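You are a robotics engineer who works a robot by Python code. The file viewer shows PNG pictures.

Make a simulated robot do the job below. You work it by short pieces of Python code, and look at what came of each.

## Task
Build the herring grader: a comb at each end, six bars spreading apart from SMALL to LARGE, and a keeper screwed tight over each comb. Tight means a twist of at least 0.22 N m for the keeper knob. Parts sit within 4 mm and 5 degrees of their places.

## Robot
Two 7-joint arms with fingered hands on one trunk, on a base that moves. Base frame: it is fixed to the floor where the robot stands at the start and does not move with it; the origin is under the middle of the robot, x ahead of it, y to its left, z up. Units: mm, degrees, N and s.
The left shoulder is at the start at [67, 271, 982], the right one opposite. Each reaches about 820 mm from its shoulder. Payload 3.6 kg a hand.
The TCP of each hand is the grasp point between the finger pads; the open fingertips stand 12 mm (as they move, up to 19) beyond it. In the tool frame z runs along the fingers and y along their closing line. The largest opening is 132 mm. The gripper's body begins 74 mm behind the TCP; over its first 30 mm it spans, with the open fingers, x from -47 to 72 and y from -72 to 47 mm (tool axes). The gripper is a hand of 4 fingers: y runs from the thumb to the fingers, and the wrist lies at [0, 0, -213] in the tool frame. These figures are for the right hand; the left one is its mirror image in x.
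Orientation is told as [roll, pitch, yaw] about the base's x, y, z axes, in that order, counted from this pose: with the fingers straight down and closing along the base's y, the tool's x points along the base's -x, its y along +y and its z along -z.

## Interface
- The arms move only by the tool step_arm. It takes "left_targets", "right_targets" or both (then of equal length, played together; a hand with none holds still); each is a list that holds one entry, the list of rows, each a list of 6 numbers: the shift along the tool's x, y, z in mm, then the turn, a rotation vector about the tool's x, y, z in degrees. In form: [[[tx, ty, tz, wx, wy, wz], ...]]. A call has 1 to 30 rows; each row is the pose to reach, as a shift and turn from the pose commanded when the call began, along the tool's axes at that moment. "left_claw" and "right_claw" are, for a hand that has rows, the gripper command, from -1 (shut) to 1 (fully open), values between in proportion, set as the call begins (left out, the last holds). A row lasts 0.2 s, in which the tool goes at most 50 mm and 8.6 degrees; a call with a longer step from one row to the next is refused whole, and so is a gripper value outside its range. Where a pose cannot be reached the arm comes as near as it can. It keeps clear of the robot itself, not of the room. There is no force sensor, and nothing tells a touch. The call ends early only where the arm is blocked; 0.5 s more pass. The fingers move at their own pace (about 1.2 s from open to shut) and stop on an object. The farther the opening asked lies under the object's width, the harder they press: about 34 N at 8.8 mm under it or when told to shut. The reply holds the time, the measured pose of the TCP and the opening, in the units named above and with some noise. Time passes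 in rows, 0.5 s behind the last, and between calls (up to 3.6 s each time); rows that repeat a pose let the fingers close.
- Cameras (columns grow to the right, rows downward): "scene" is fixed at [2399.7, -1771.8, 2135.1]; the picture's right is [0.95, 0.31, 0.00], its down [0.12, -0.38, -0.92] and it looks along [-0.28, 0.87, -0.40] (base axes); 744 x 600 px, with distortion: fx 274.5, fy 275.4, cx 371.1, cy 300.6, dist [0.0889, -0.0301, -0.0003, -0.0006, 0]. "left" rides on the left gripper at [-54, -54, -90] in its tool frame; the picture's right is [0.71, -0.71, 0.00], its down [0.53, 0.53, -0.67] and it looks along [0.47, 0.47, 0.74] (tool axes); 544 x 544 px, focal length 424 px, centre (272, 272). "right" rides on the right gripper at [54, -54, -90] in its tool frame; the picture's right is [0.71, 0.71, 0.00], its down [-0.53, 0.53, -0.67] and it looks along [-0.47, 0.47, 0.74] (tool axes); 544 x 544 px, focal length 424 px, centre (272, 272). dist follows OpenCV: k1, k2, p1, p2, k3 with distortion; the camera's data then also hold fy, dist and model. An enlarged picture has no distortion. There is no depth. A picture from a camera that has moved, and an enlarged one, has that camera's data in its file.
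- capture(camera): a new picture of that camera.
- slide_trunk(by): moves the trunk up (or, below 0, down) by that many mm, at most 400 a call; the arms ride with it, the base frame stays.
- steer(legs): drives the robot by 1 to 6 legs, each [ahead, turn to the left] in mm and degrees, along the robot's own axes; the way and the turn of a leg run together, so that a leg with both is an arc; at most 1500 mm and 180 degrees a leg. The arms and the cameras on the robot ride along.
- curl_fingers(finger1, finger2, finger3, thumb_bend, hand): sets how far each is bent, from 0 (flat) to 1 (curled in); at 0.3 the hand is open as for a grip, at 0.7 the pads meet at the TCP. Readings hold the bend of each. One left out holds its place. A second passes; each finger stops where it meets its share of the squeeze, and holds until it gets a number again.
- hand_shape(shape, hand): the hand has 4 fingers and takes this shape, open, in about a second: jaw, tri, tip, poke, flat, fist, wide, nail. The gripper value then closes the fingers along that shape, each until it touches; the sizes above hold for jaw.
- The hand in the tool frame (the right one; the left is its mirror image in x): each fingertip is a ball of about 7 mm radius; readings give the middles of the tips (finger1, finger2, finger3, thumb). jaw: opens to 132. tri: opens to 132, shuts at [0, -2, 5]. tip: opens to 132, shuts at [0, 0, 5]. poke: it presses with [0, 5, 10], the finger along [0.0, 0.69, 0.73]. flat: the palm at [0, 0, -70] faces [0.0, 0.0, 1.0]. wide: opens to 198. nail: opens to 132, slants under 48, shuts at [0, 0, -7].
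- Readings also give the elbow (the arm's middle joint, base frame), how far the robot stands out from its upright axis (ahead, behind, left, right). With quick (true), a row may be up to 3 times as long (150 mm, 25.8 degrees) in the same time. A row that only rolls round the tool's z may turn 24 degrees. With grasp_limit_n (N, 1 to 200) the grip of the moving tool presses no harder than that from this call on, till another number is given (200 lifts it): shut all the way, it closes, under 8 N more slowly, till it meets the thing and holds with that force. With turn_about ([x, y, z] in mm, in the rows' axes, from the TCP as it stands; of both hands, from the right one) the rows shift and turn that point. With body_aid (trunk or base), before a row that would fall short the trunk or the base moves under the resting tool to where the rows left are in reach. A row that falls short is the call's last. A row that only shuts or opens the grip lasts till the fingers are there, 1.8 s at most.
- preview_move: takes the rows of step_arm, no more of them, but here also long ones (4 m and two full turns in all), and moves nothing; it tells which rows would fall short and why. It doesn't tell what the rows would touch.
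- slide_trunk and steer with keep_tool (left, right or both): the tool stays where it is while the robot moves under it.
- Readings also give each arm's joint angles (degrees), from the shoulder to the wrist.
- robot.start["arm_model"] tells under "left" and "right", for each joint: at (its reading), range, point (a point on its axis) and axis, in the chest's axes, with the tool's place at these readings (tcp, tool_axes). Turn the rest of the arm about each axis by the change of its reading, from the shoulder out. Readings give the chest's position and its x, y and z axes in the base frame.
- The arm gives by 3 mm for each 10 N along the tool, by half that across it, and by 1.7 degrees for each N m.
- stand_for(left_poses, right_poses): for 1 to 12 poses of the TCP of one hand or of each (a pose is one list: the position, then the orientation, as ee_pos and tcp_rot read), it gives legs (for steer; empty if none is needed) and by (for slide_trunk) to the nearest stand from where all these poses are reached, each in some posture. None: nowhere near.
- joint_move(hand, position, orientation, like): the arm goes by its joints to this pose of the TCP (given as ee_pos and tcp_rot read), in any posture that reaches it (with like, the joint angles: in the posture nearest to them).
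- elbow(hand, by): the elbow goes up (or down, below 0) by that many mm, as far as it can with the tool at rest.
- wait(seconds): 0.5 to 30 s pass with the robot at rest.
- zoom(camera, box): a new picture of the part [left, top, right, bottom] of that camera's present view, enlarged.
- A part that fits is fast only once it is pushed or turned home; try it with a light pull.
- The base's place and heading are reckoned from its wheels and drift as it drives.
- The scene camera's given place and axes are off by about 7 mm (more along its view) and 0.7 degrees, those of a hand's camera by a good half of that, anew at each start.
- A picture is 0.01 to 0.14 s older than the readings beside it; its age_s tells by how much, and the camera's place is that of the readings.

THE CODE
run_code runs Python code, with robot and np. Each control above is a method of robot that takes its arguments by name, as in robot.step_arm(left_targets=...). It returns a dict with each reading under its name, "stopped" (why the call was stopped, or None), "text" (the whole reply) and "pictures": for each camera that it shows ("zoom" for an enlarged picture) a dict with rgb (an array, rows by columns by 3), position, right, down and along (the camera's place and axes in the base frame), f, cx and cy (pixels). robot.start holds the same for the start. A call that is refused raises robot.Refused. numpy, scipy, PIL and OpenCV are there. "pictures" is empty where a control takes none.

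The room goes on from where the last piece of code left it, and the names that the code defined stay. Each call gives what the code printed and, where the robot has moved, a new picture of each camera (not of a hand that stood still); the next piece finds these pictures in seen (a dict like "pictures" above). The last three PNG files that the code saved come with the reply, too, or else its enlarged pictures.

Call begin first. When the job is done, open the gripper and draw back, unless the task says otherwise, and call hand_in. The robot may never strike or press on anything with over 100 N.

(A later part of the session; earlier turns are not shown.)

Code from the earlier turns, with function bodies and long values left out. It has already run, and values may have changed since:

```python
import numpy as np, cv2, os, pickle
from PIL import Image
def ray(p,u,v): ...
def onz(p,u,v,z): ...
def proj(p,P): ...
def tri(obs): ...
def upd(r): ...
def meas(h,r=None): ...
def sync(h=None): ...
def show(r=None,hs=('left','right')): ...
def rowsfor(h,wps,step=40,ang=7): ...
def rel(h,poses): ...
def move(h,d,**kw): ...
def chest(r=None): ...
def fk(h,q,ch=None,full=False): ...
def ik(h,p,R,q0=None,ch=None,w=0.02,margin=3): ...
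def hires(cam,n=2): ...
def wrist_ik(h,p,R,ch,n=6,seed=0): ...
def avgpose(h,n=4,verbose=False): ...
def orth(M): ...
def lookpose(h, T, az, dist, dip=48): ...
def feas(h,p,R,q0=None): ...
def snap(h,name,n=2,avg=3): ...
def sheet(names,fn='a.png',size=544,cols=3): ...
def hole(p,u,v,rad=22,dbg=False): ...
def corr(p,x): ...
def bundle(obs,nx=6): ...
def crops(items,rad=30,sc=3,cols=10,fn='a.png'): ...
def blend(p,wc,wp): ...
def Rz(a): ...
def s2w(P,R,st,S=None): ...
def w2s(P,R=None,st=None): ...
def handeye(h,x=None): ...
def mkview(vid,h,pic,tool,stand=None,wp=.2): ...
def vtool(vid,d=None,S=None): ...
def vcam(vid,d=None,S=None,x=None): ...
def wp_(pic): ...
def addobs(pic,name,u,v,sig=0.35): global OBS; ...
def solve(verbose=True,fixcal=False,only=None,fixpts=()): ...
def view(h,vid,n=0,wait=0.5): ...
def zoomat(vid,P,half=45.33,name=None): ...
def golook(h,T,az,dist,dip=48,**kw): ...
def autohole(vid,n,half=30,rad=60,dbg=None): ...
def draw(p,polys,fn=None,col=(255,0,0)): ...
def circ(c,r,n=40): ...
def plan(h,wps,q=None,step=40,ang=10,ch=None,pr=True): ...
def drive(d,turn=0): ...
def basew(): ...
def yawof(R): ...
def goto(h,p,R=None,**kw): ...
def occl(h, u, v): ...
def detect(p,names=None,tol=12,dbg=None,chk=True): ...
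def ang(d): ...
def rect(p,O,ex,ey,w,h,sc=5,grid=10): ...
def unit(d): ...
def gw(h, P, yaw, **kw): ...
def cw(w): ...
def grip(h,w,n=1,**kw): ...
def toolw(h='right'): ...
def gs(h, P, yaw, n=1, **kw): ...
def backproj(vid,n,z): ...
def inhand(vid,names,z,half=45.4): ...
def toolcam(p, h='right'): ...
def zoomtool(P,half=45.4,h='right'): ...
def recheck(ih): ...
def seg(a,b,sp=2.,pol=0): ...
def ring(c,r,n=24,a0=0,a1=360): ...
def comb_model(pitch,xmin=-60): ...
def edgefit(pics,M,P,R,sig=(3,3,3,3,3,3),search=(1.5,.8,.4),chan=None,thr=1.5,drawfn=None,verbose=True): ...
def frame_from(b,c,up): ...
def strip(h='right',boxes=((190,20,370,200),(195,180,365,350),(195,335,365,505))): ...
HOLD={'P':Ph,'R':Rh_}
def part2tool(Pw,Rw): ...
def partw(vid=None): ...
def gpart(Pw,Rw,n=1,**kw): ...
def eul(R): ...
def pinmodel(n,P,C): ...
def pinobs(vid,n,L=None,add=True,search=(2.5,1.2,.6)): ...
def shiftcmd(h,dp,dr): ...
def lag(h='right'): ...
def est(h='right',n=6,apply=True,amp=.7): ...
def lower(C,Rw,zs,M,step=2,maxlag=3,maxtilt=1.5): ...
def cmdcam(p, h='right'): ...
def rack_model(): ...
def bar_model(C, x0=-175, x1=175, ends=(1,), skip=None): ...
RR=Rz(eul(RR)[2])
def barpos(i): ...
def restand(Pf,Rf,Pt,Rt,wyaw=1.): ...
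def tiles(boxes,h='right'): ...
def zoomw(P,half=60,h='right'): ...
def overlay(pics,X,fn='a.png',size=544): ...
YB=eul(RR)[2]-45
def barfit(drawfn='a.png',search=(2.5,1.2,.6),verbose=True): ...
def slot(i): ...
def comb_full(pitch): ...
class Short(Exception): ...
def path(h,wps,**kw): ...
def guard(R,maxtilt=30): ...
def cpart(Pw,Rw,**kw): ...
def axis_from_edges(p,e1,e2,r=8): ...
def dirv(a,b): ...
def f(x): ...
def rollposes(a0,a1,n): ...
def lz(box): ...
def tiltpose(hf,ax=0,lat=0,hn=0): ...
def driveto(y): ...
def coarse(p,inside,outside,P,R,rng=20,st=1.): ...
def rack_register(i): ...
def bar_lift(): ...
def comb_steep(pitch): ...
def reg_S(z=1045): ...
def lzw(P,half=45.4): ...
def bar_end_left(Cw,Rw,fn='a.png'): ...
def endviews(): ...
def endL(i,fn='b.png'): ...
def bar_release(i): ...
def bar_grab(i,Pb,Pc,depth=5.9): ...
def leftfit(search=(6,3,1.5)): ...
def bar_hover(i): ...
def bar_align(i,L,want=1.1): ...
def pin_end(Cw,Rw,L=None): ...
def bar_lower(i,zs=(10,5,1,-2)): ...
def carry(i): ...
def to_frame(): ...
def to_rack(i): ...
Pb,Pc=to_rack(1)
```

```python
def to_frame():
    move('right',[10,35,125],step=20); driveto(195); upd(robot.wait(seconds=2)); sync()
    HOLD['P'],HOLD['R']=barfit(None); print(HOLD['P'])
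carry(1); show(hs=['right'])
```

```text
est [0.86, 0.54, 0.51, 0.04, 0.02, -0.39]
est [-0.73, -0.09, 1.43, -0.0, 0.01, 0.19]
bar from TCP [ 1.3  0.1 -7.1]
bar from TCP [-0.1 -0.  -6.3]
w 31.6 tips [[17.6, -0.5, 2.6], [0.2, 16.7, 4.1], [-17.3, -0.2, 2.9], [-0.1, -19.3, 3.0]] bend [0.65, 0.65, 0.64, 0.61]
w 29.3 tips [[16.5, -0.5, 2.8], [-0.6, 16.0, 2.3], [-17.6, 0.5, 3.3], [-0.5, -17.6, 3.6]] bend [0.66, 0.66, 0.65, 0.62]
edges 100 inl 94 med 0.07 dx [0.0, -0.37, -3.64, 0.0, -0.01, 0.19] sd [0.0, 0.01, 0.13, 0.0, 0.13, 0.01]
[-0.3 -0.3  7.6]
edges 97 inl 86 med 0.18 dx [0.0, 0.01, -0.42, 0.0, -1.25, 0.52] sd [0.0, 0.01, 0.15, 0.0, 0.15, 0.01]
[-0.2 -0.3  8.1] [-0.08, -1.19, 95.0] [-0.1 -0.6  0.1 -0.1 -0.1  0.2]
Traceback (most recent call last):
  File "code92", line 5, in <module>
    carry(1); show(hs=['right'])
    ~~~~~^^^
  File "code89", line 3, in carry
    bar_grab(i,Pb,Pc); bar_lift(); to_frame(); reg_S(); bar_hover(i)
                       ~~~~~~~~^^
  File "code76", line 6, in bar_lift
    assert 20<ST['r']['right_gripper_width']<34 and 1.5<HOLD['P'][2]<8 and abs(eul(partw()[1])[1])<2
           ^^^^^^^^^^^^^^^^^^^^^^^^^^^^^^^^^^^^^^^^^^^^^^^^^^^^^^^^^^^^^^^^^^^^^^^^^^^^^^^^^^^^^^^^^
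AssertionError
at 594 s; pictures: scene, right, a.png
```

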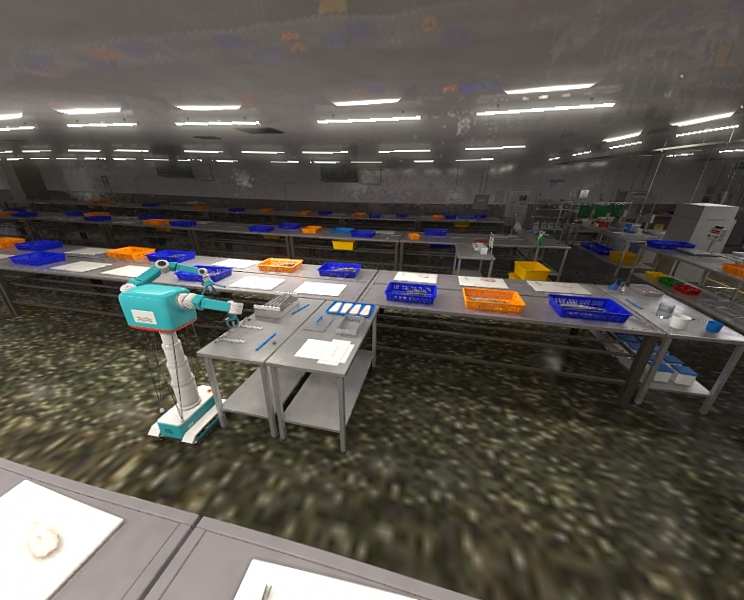

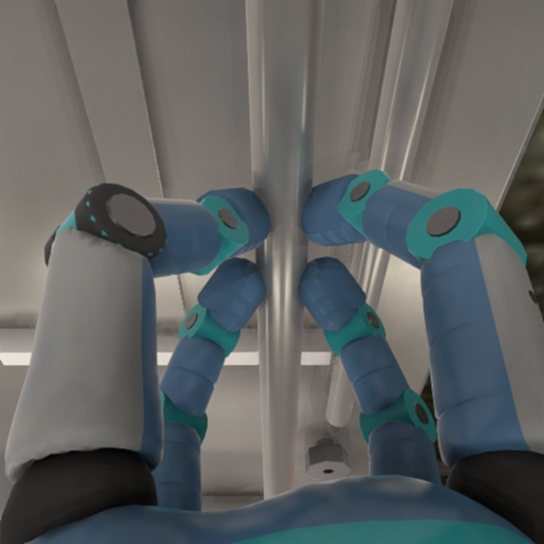

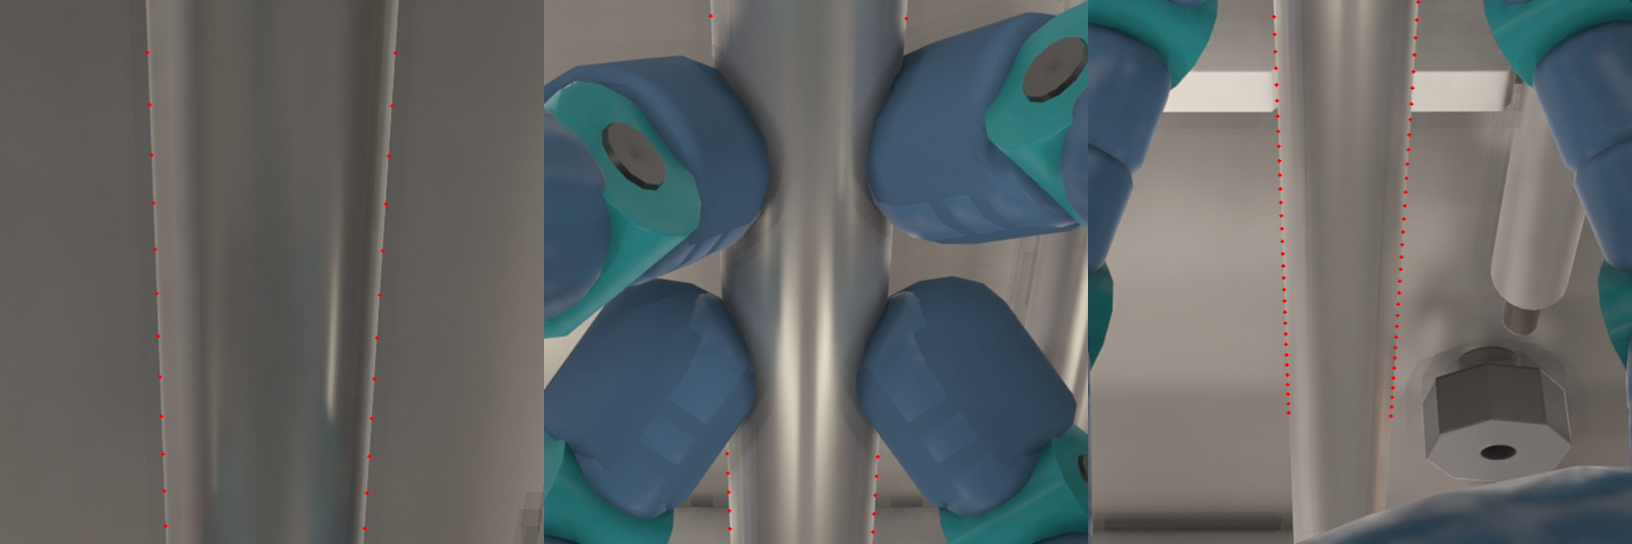

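```python
B1=barpos(1)
cpart(B1+[0,0,18],RR,step=8,ang=1); Pn,Rn=barfit(None); HOLD['P'],HOLD['R']=Pn,Rn
cpart(B1+[0,0,0],RR,step=3,ang=1); print(lag().round(1))
grip('right',44,2); move('right',[0,0,30],step=8); gw('right',[*B1[:2],935],YB,step=15); est(n=4)
Pb,Pc=rack_register(1); os.replace('a.png','b.png')
bar_grab(1,Pb,Pc,depth=5.2); bar_lift()
```

```text
edges 98 inl 90 med 0.07 dx [-0.0, 0.02, 0.13, 0.0, -0.43, 0.01] sd [0.0, 0.01, 0.14, 0.0, 0.14, 0.01]
[-0.2 -1.1  0.   0.4 -0.2  0.2]
w 43.7 tips [[27.9, 0.1, 5.1], [0.1, 28.9, 5.0], [-29.7, -0.1, 5.1], [-0.4, -29.2, 5.4]] bend [0.57, 0.56, 0.56, 0.57]
est [0.11, -0.0, -0.46, -0.13, 0.08, 0.01]
coarse [89.1  2.  -1. ]
edges 46 inl 46 med 0.44 dx [-0.42, -0.13, 0.0, -0.0, 0.0, 0.0] sd [0.07, 0.06, 0.0, 0.0, 0.0, 0.0]
restand [-1.02, -1.66, 0.0] 0.0
edges 32 inl 29 med 0.55 dx [-1.57, 1.05, -0.0, -0.0, 0.0, 0.0] sd [0.1, 0.07, 0.0, 0.0, 0.0, 0.0]
bar end off [-1.6  1.  -0. ]
edges 32 inl 31 med 0.56 dx [-0.0, -0.12, -0.0, 0.0, -0.0, 0.0] sd [0.0, 0.03, 0.0, 0.0, 0.0, 0.0]
bar middle off [-0.  -0.1 -0. ]
est [-0.81, -0.15, -1.01, -0.12, 0.06, -0.26]
est [1.37, -1.38, 1.33, 0.12, -0.15, 0.22]
bar from TCP [-1.4 -0.1 -7.1]
bar from TCP [-0.1 -0.  -5.1]
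w 32.2 tips [[22.8, -0.1, 5.3], [0.4, 21.8, 5.4], [-22.5, -0.3, 4.7], [0.2, -23.6, 4.4]] bend [0.6, 0.61, 0.61, 0.6]
w 22.5 tips [[16.4, 0.1, 3.6], [0.8, 16.0, 4.1], [-14.8, 0.2, 4.3], [0.0, -15.5, 4.4]] bend [0.65, 0.65, 0.65, 0.63]
edges 99 inl 95 med 0.1 dx [-0.0, 0.14, -0.11, 0.0, -0.25, 0.45] sd [0.0, 0.01, 0.13, 0.0, 0.12, 0.01]
[0.1 0.1 4.1]
edges 99 inl 89 med 0.12 dx [-0.0, 0.01, 0.33, 0.0, -0.59, -0.1] sd [0.0, 0.01, 0.14, 0.0, 0.13, 0.01]
[0.1 0.1 3.8] [-0.14, -0.98, 94.69] [ 0.2 -0.2 -1.4  0.2 -0.1  0.2]
at 613 s; pictures: scene, right, b.png, a.png
```

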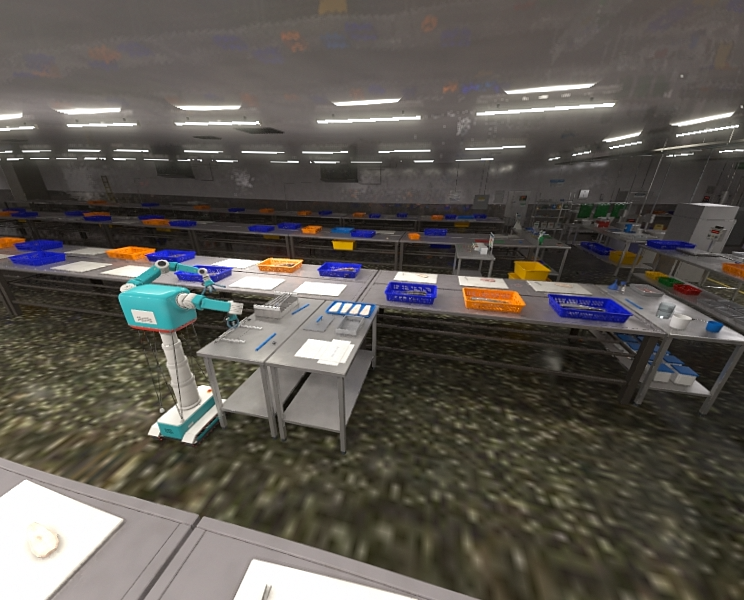

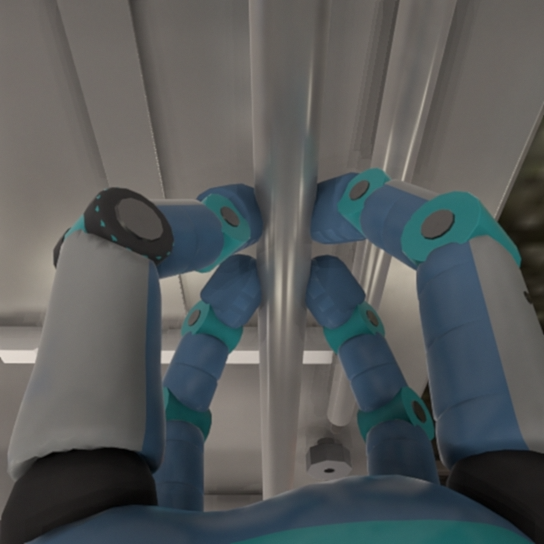

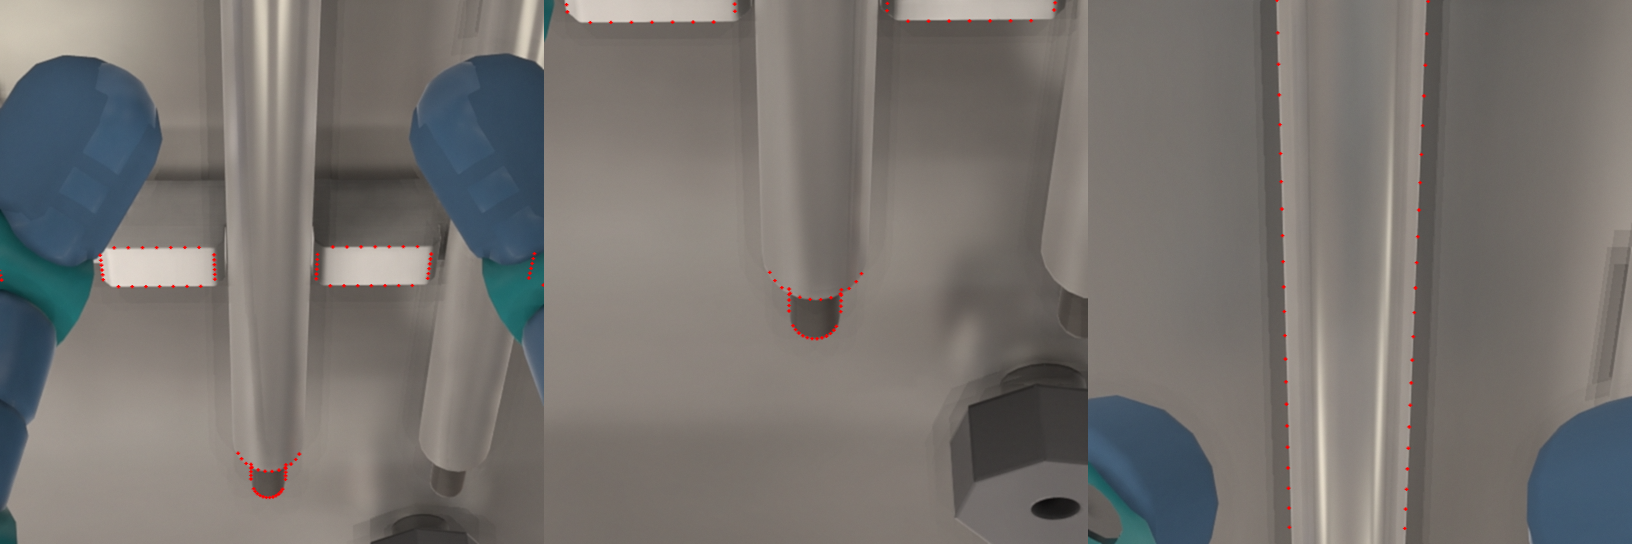

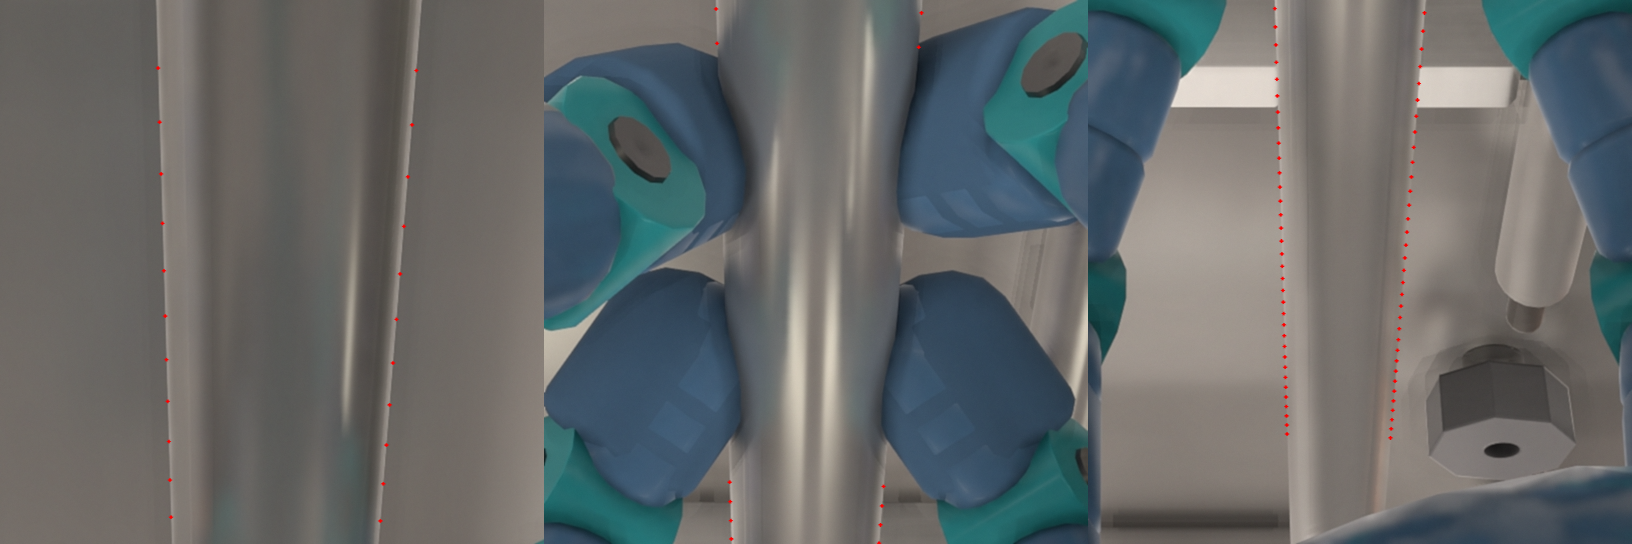

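```python
def carry2(i):
    to_frame(); reg_S(); bar_hover(i); print(HOLD['P'])
    L=[]
    try: bar_align(i,L)
    finally:
        if L: sheet(L,cols=len(L),size=400)
        endL(i)
carry2(1); show(hs=['right'])
```

```text
stand 25 [194.5, 188.8, 93.5] None
(array([184.4, 203. ]), np.float64(94.22), np.float64(257.7))
edges 99 inl 95 med 0.22 dx [0.0, 0.01, -0.29, -0.0, -0.56, -0.04] sd [0.0, 0.01, 0.15, 0.0, 0.15, 0.02]
[0.1 0.1 4.1]
est [1.46, -1.44, -0.05, 0.29, 0.18, 0.18]
coarse [82.9 -5.  -2. ]
edges 211 inl 211 med 0.48 dx [0.17, -0.15, -0.26, -0.0, 0.0, 0.12] sd [0.02, 0.03, 0.06, 0.0, 0.0, 0.02]
restand [4.66, 2.49, 1.96] -0.12
est [-1.74, 0.9, -0.16, -0.08, 0.01, -0.02]
edges 222 inl 173 med 0.78 dx [0.0, 0.42, -0.55, 0.0, 0.0, 0.0] sd [0.0, 0.04, 0.11, 0.0, 0.0, 0.0]
left off [-0.3  4.1 -8.7]
[0.1 0.1 4.6]
pin end -0.7 dark 67 bg 133
edges 222 inl 188 med 0.75 dx [0.0, 0.03, -0.0, 0.0, 0.0, 0.0] sd [0.0, 0.04, 0.12, 0.0, 0.0, 0.0]
left off [-0.3  4.1 -8.7]
pin end 1.1 dark 61 bg 124
right [569.8 530.2 989.7] [-1.8  1.7 45.5] w 22.9 q [ 28  84 -39 125  81 -83   4] el [ 767  332 1252]
 t 637.5 base [194.5, 188.8, 93.5] chest [192.8, 189.8, 1275.1] trunk [-551.0, 125.0] stopped None
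at 637 s; pictures: scene, right, left, c.png, a.png, b.png
```

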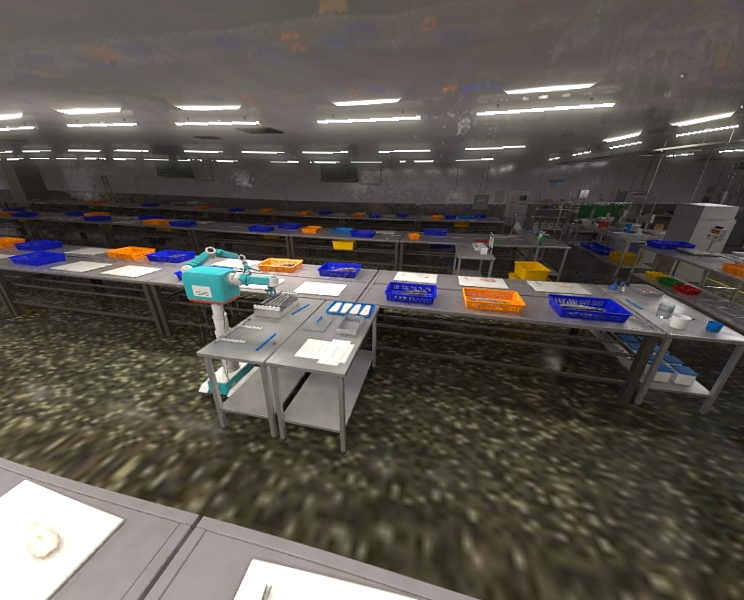

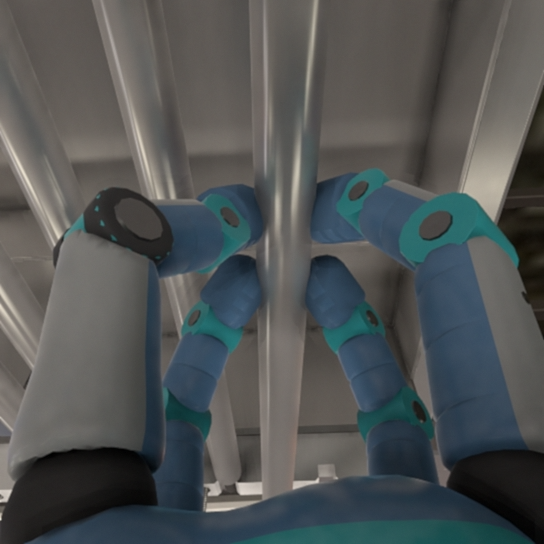

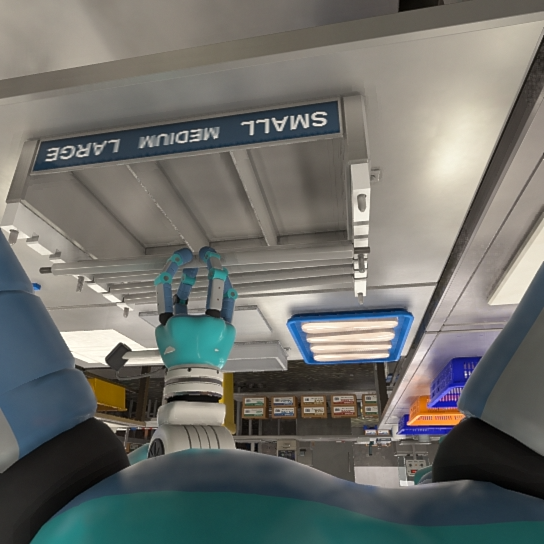

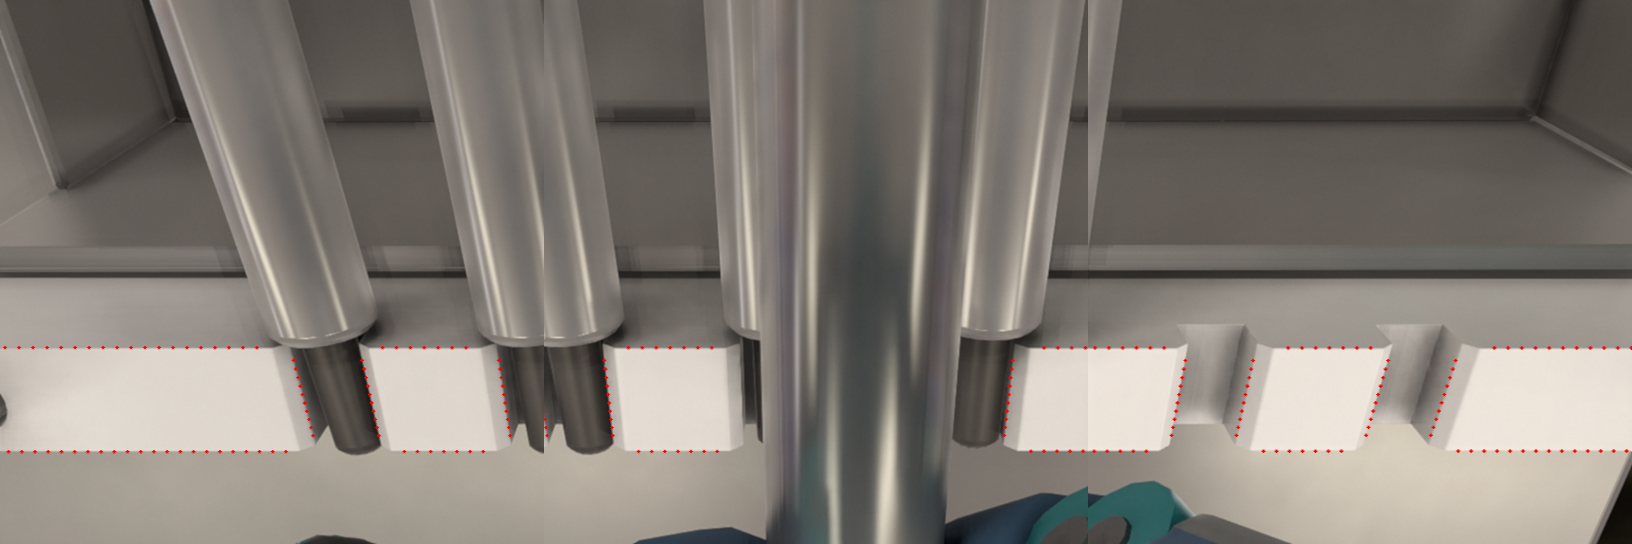

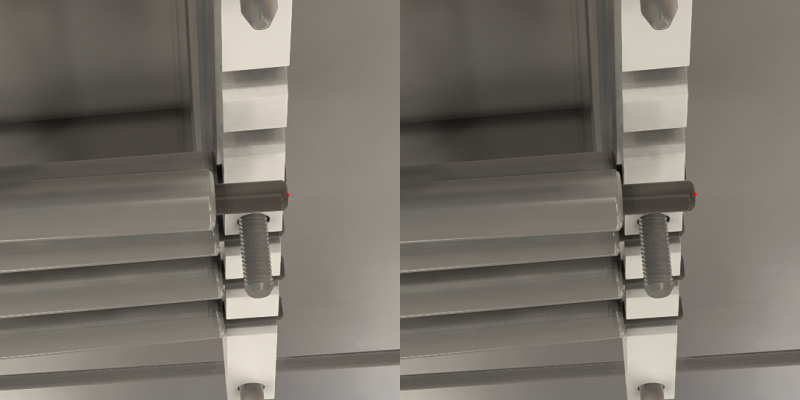

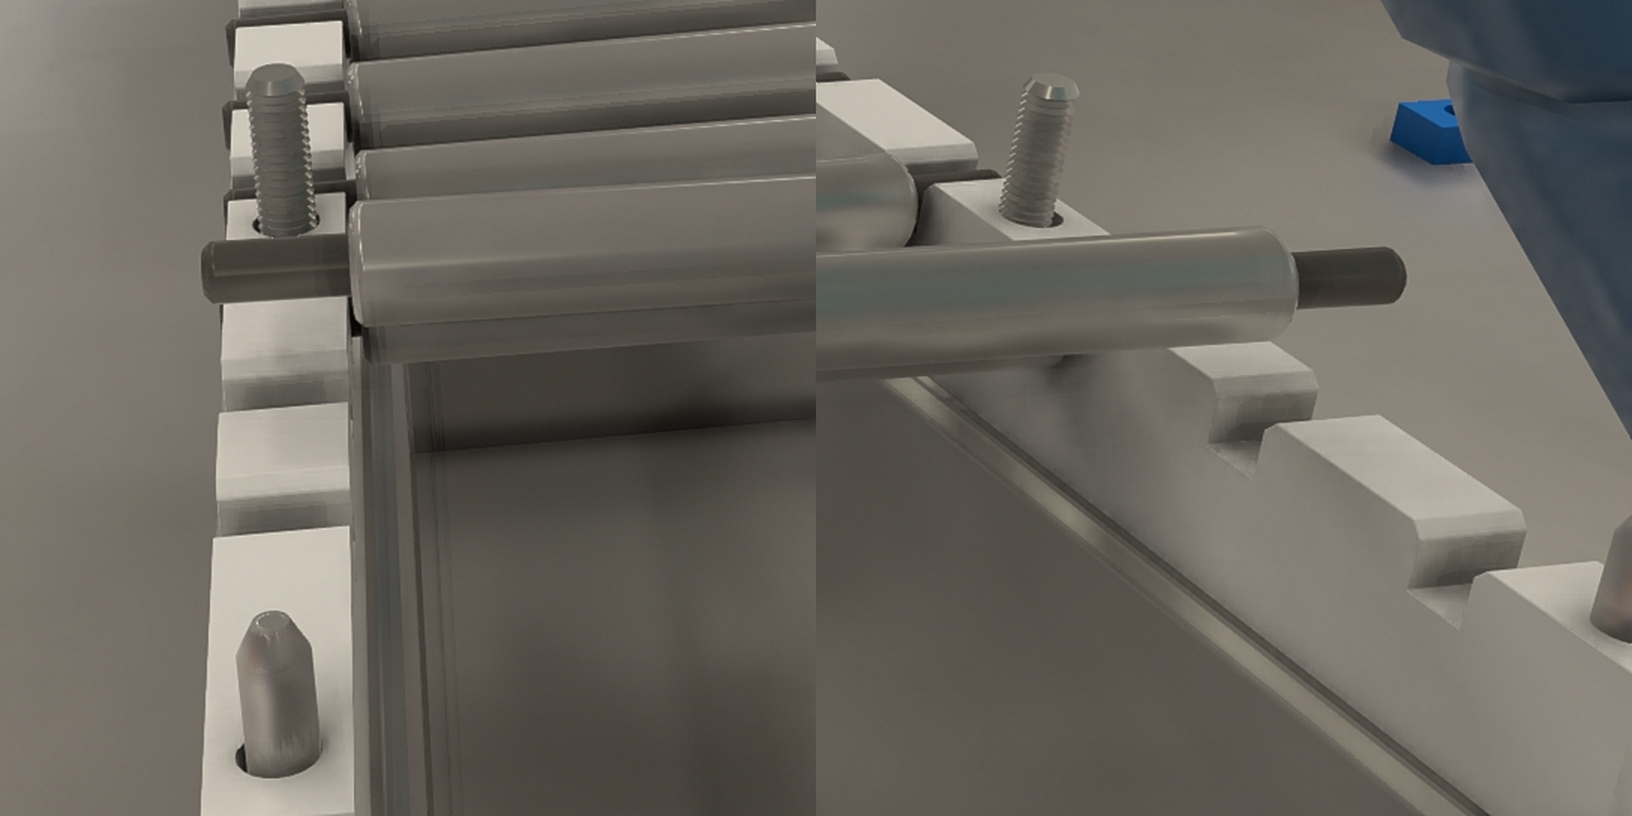

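```python
HOLD['P'],HOLD['R']=barfit(); bar_lower(1)
```

```text
edges 99 inl 89 med 0.15 dx [-0.0, -0.07, 0.46, 0.0, 0.11, -0.02] sd [0.0, 0.02, 0.28, 0.0, 0.21, 0.01]
10 lag [-0.6, -1.0, 1.6, -0.3, -0.1, -0.1] in hand [0.0, -0.0, -0.7, 0.0, -0.5, 0.0]
5 lag [-0.2, -0.4, 0.1, -0.3, -0.1, -0.1] in hand [0.0, -0.0, -0.7, 0.0, -0.5, 0.0]
1 lag [-0.5, 0.1, 1.1, -0.3, -0.1, -0.1] in hand [0.0, -0.0, 0.5, -0.0, 0.4, 0.1]
-2 lag [0.4, -1.0, 1.7, -0.3, 0.1, -0.1] in hand [-0.0, -0.0, 0.5, -0.0, 0.0, 0.2]
at 643 s; pictures: scene, right, a.png, b.png
```

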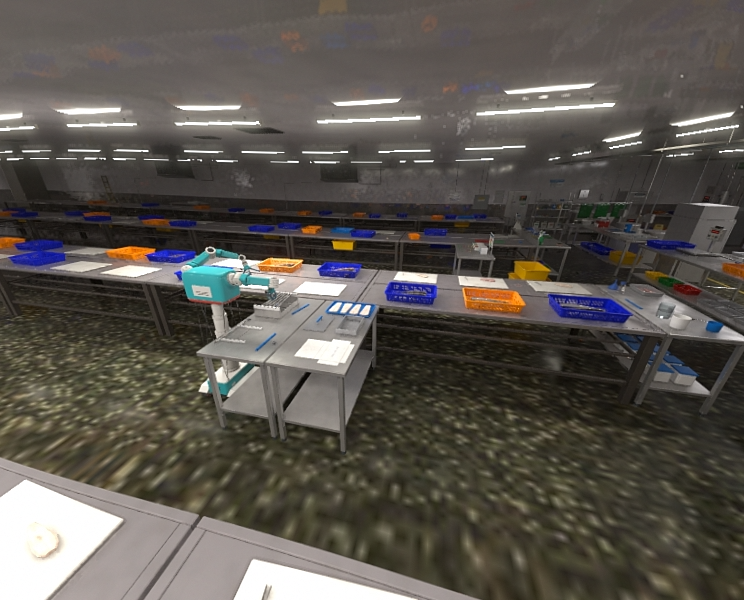

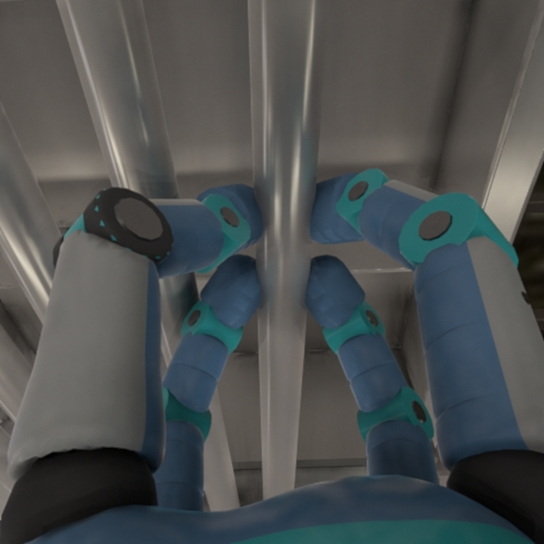

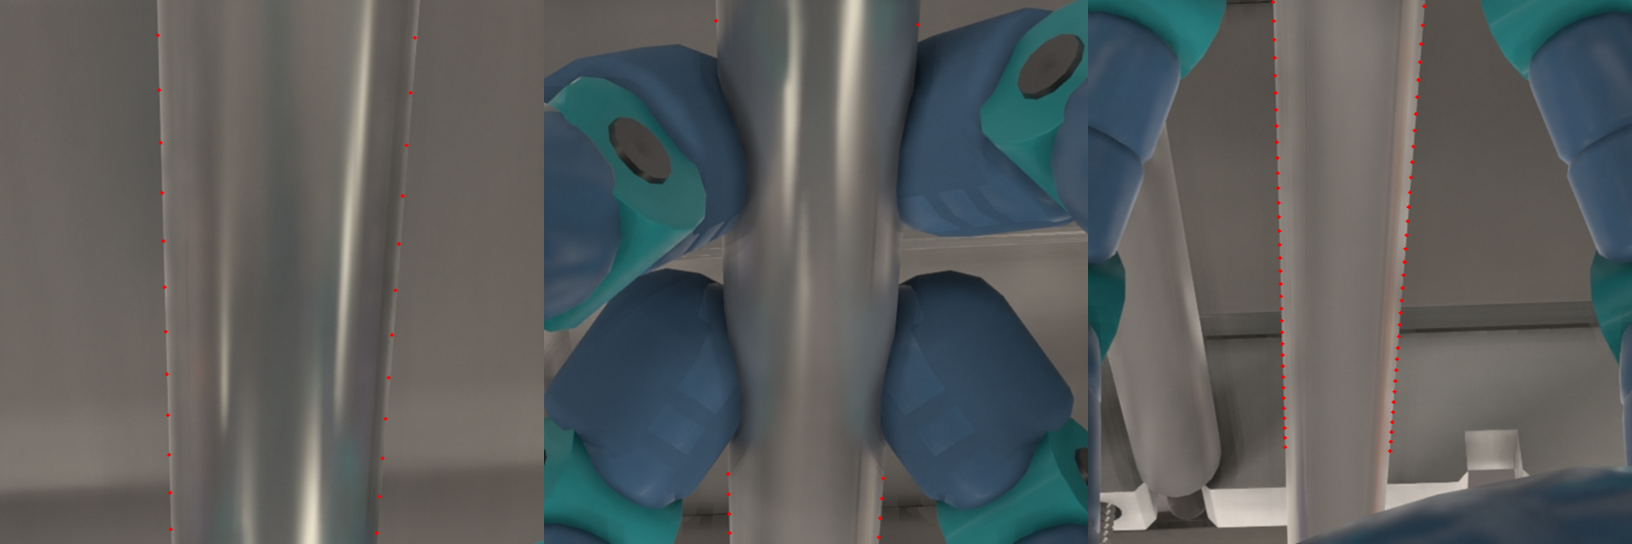

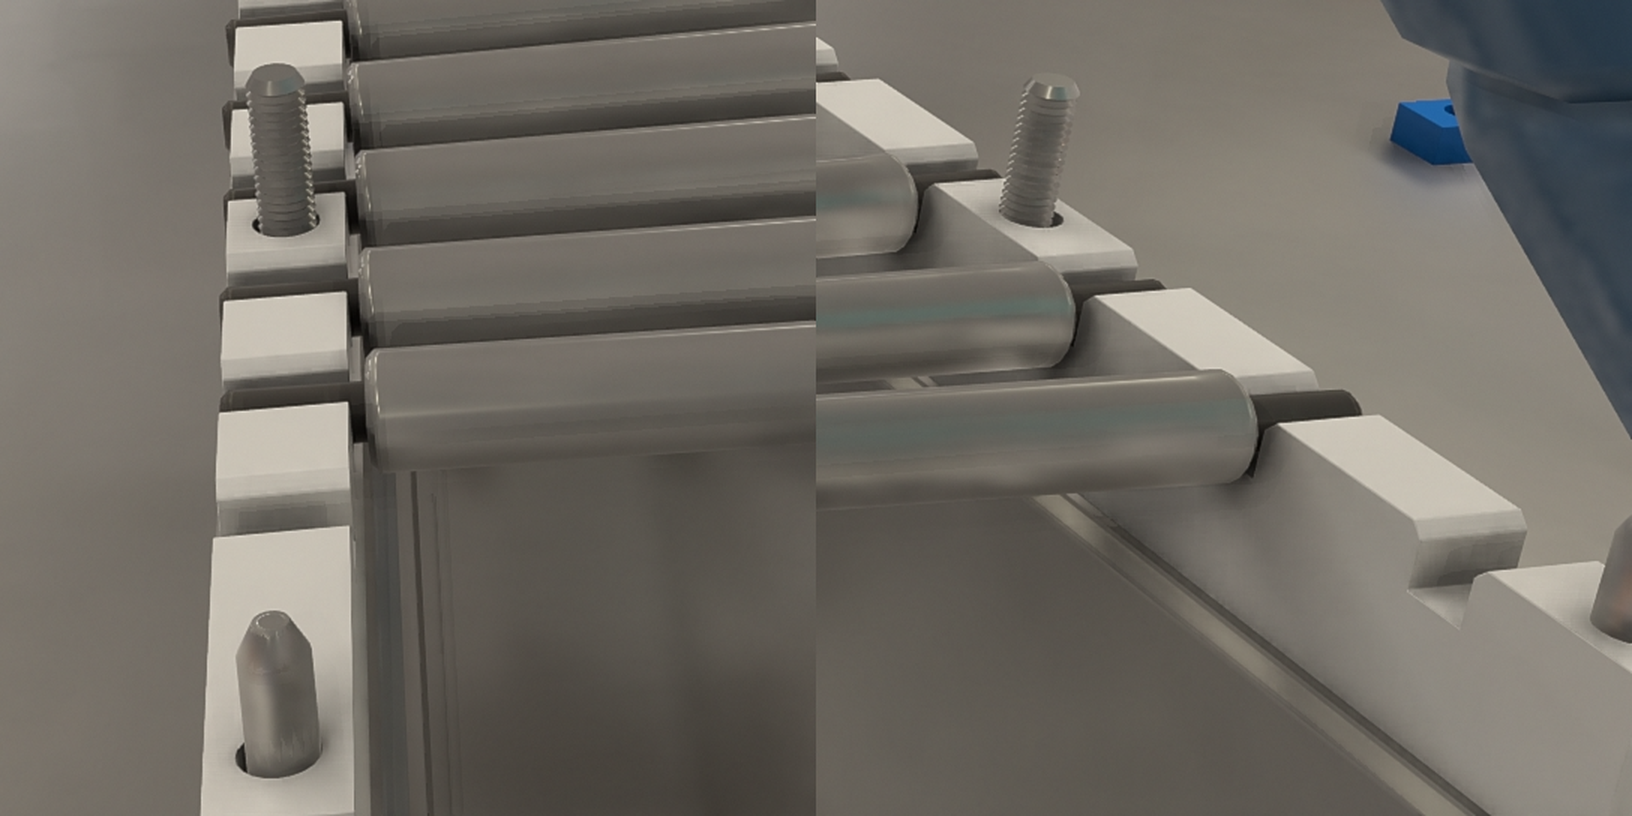

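```python
Cs,Rs=slot(1); cpart(Cs+[0,0,-2]+Rs[:,0]*1.1,Rs,step=1); cpart(Cs+[0,0,-4]+Rs[:,0]*1.1,Rs,step=1); print(lag().round(1))
bar_release(1)
```

```text
[ 0.5 -0.7  2.2 -0.2  0.1 -0.1]
w 25.6 tips [[17.9, -0.3, 5.0], [-0.4, 18.2, 4.1], [-16.5, -0.6, 4.4], [0.3, -16.9, 3.9]] bend [0.63, 0.63, 0.64, 0.62]
w 33.2 tips [[19.6, 0.5, 4.6], [0.1, 20.5, 3.9], [-19.3, -0.7, 4.4], [-0.1, -19.6, 3.1]] bend [0.62, 0.62, 0.63, 0.6]
w 43.9 tips [[28.4, 0.4, 4.8], [-0.4, 28.4, 5.5], [-28.4, -0.1, 5.1], [0.2, -28.8, 5.1]] bend [0.57, 0.57, 0.57, 0.56]
at 650 s; pictures: scene, right, b.png
```

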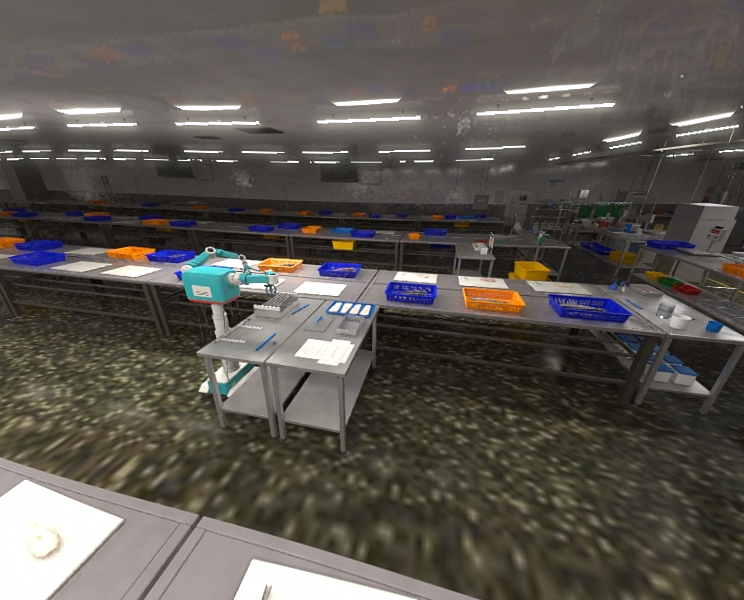

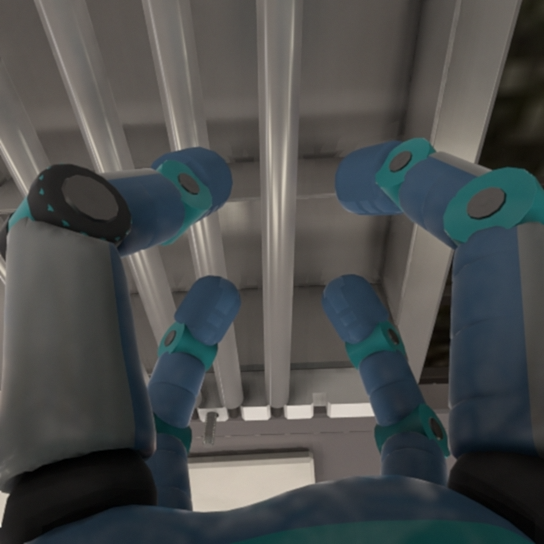

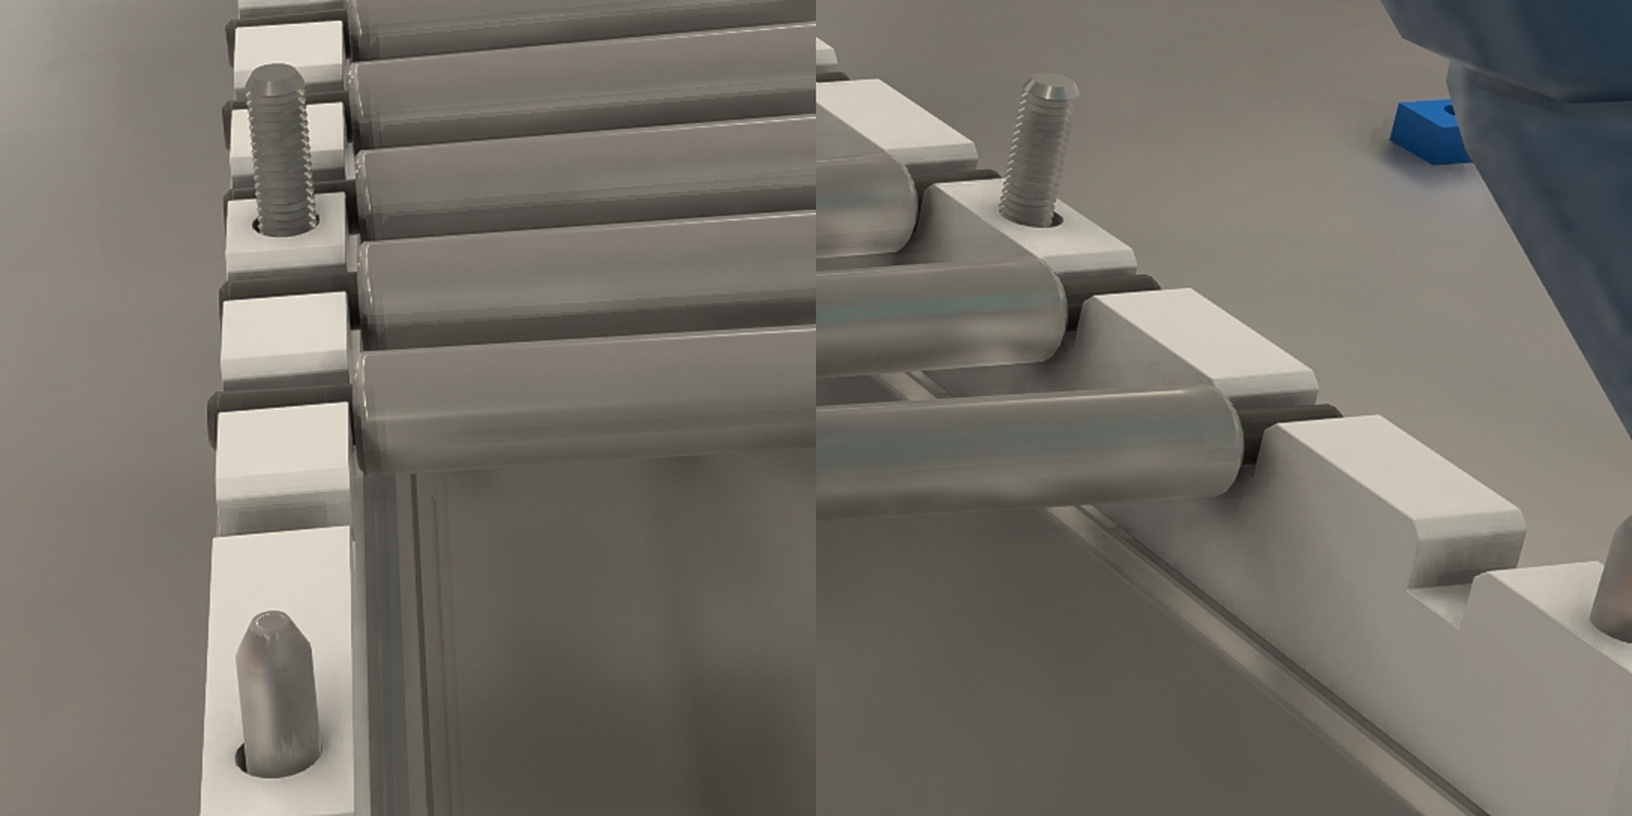

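```python
import inspect
show()
```

```text
left [ 238.2  659.2 1151.5] [  16.7   15.9 -139.3] w 195.3 q [ 114   24 -104   73  -38   55   89] el [ -71  501 1423]
right [ 568.8  530.7 1040.5] [-1.8  1.6 45.3] w 44.5 q [ 32  88 -35 127  89 -87   4] el [ 770  331 1281]
 t 650.2 base [194.5, 188.8, 93.5] chest [192.8, 189.8, 1275.1] trunk [-551.0, 125.0] stopped None
at 650 s; pictures: none, as the robot has not moved
```

```python
r=robot.capture(camera='left'); Image.fromarray(r['pictures']['left']['rgb'][::-1,::-1]).resize((1088,1088),Image.LANCZOS).save('a.png')
r=robot.capture(camera='right'); Image.fromarray(r['pictures']['right']['rgb']).resize((1088,1088),Image.LANCZOS).save('b.png')
```

```text
at 650 s; pictures: a.png, b.png
```

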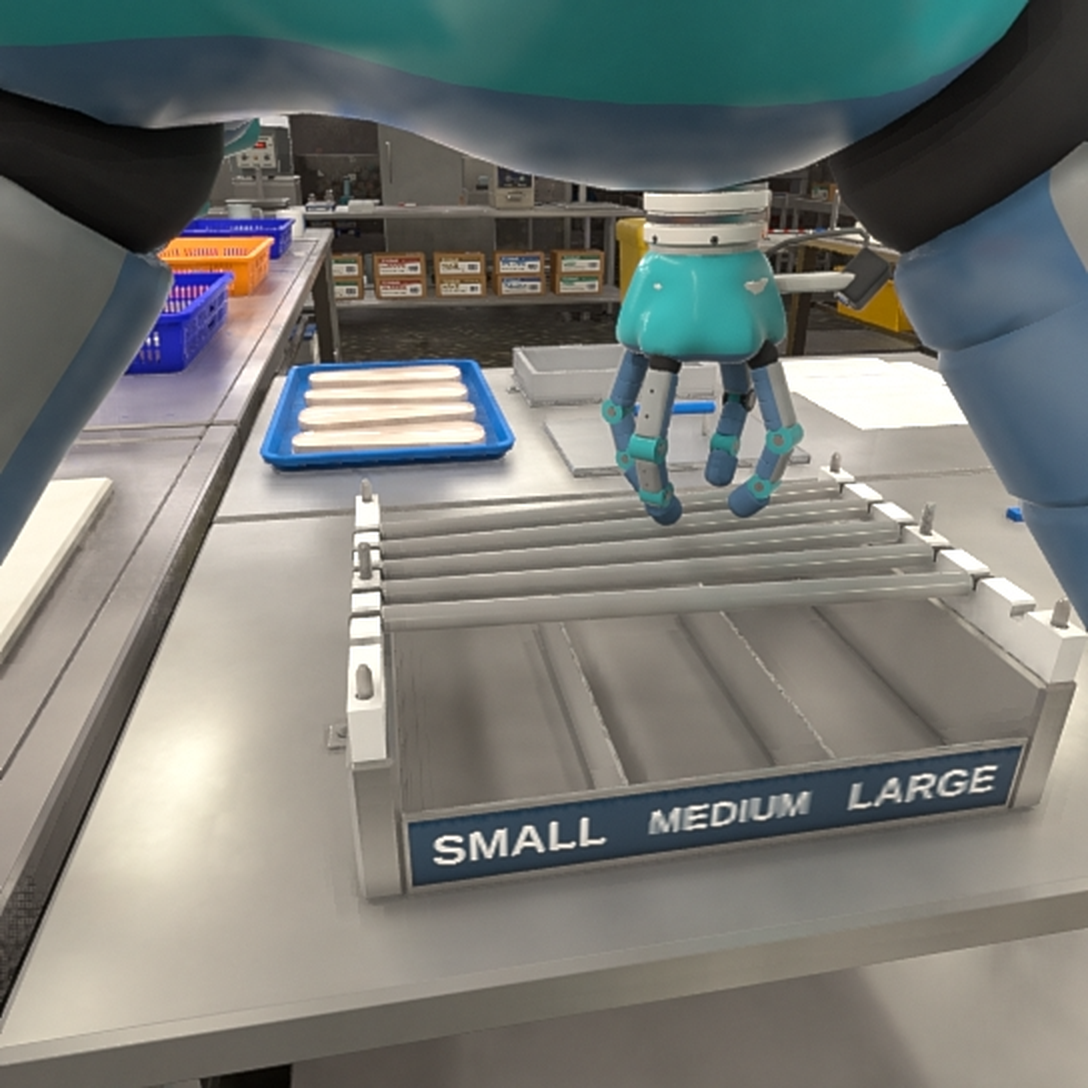

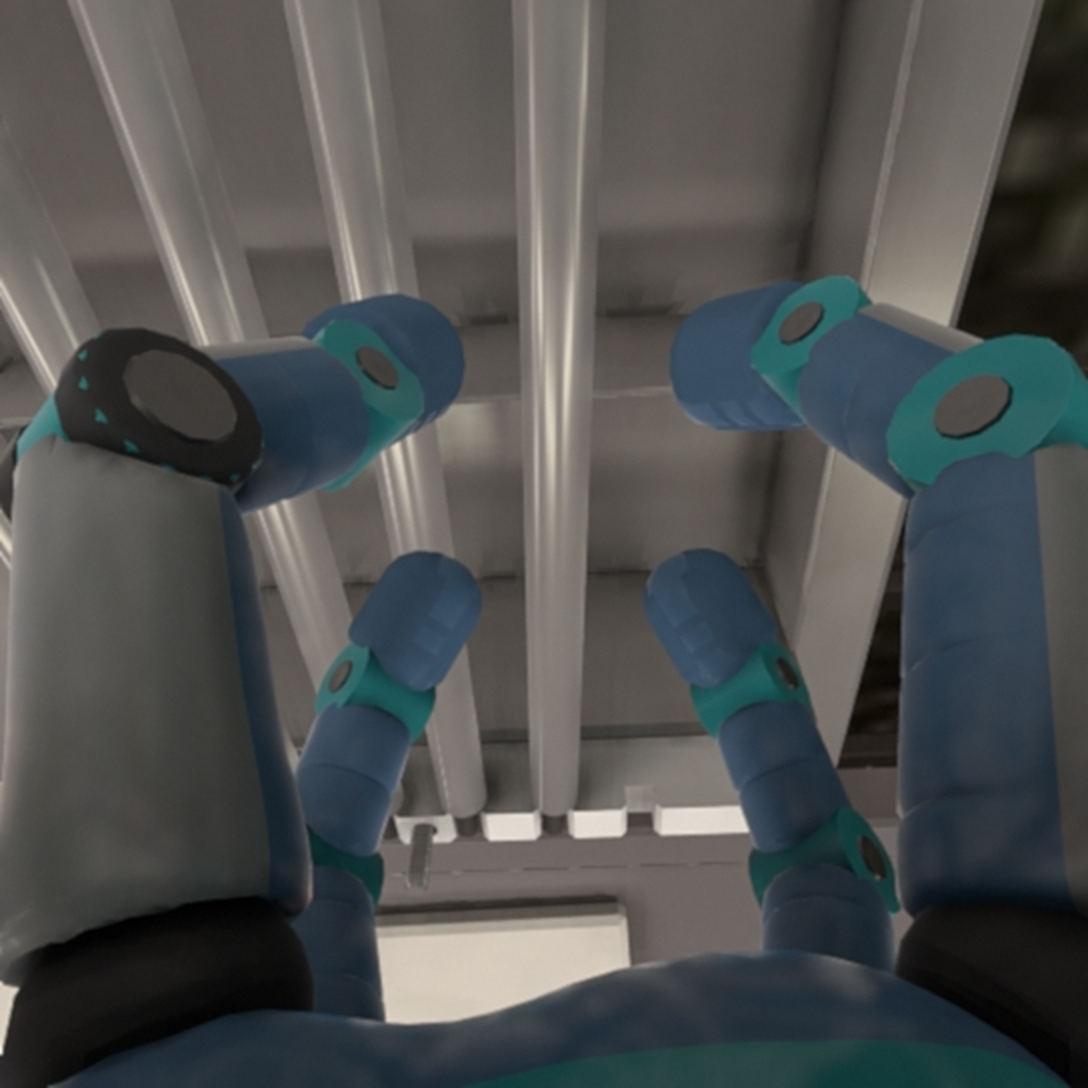

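```python
print(barpos(0),barpos(1),slot(0)[0],basew())
Pb,Pc=to_rack(0); show()
```

```text
[518.7 -14.8 870.1] [560.6 -11.8 870.1] [524.2 547.3 965.3] (array([188. , 206.4]), np.float64(94.1), np.float64(254.0))
stand 27 [216.2, -348.1, 91.9] None
(array([ 215.3, -330.3]), np.float64(92.5), np.float64(264.1))
est [0.55, 0.35, -0.67, -0.27, -0.09, -0.12]
coarse [79.3 -7.  -3. ]
edges 28 inl 28 med 0.68 dx [-0.48, -0.08, 0.0, 0.0, -0.0, -0.0] sd [0.1, 0.28, 0.0, 0.0, 0.0, 0.0]
restand [-3.6, 7.24, -0.0] 0.0
edges 33 inl 17 med 1.47 dx [-1.11, 0.36, -0.0, -0.0, 0.0, 0.0] sd [0.1, 0.08, 0.0, 0.0, 0.0, 0.0]
bar end off [-1.1  0.4 -0. ]
edges 26 inl 26 med 0.36 dx [-0.0, -0.0, -0.0, 0.0, -0.0, 0.0] sd [0.0, 0.03, 0.0, 0.0, 0.0, 0.0]
bar middle off [-0. -0. -0.]
left [ 269.5  123.  1151.2] [  16.7   16.  -140.2] w 195.3 q [ 114   24 -104   73  -38   55   89] el [ -41  -33 1421]
right [523.9 -35.2 933.5] [-0.2  0.1 48.4] w 44.5 q [ 28  70 -49 131  65 -86  16] el [ 767 -183 1184]
 t 660.3 base [215.7, -346.5, 92.3] chest [216.5, -345.1, 1275.2] trunk [-552.0, 123.0] stopped None
at 660 s; pictures: scene, right, left, a.png
```

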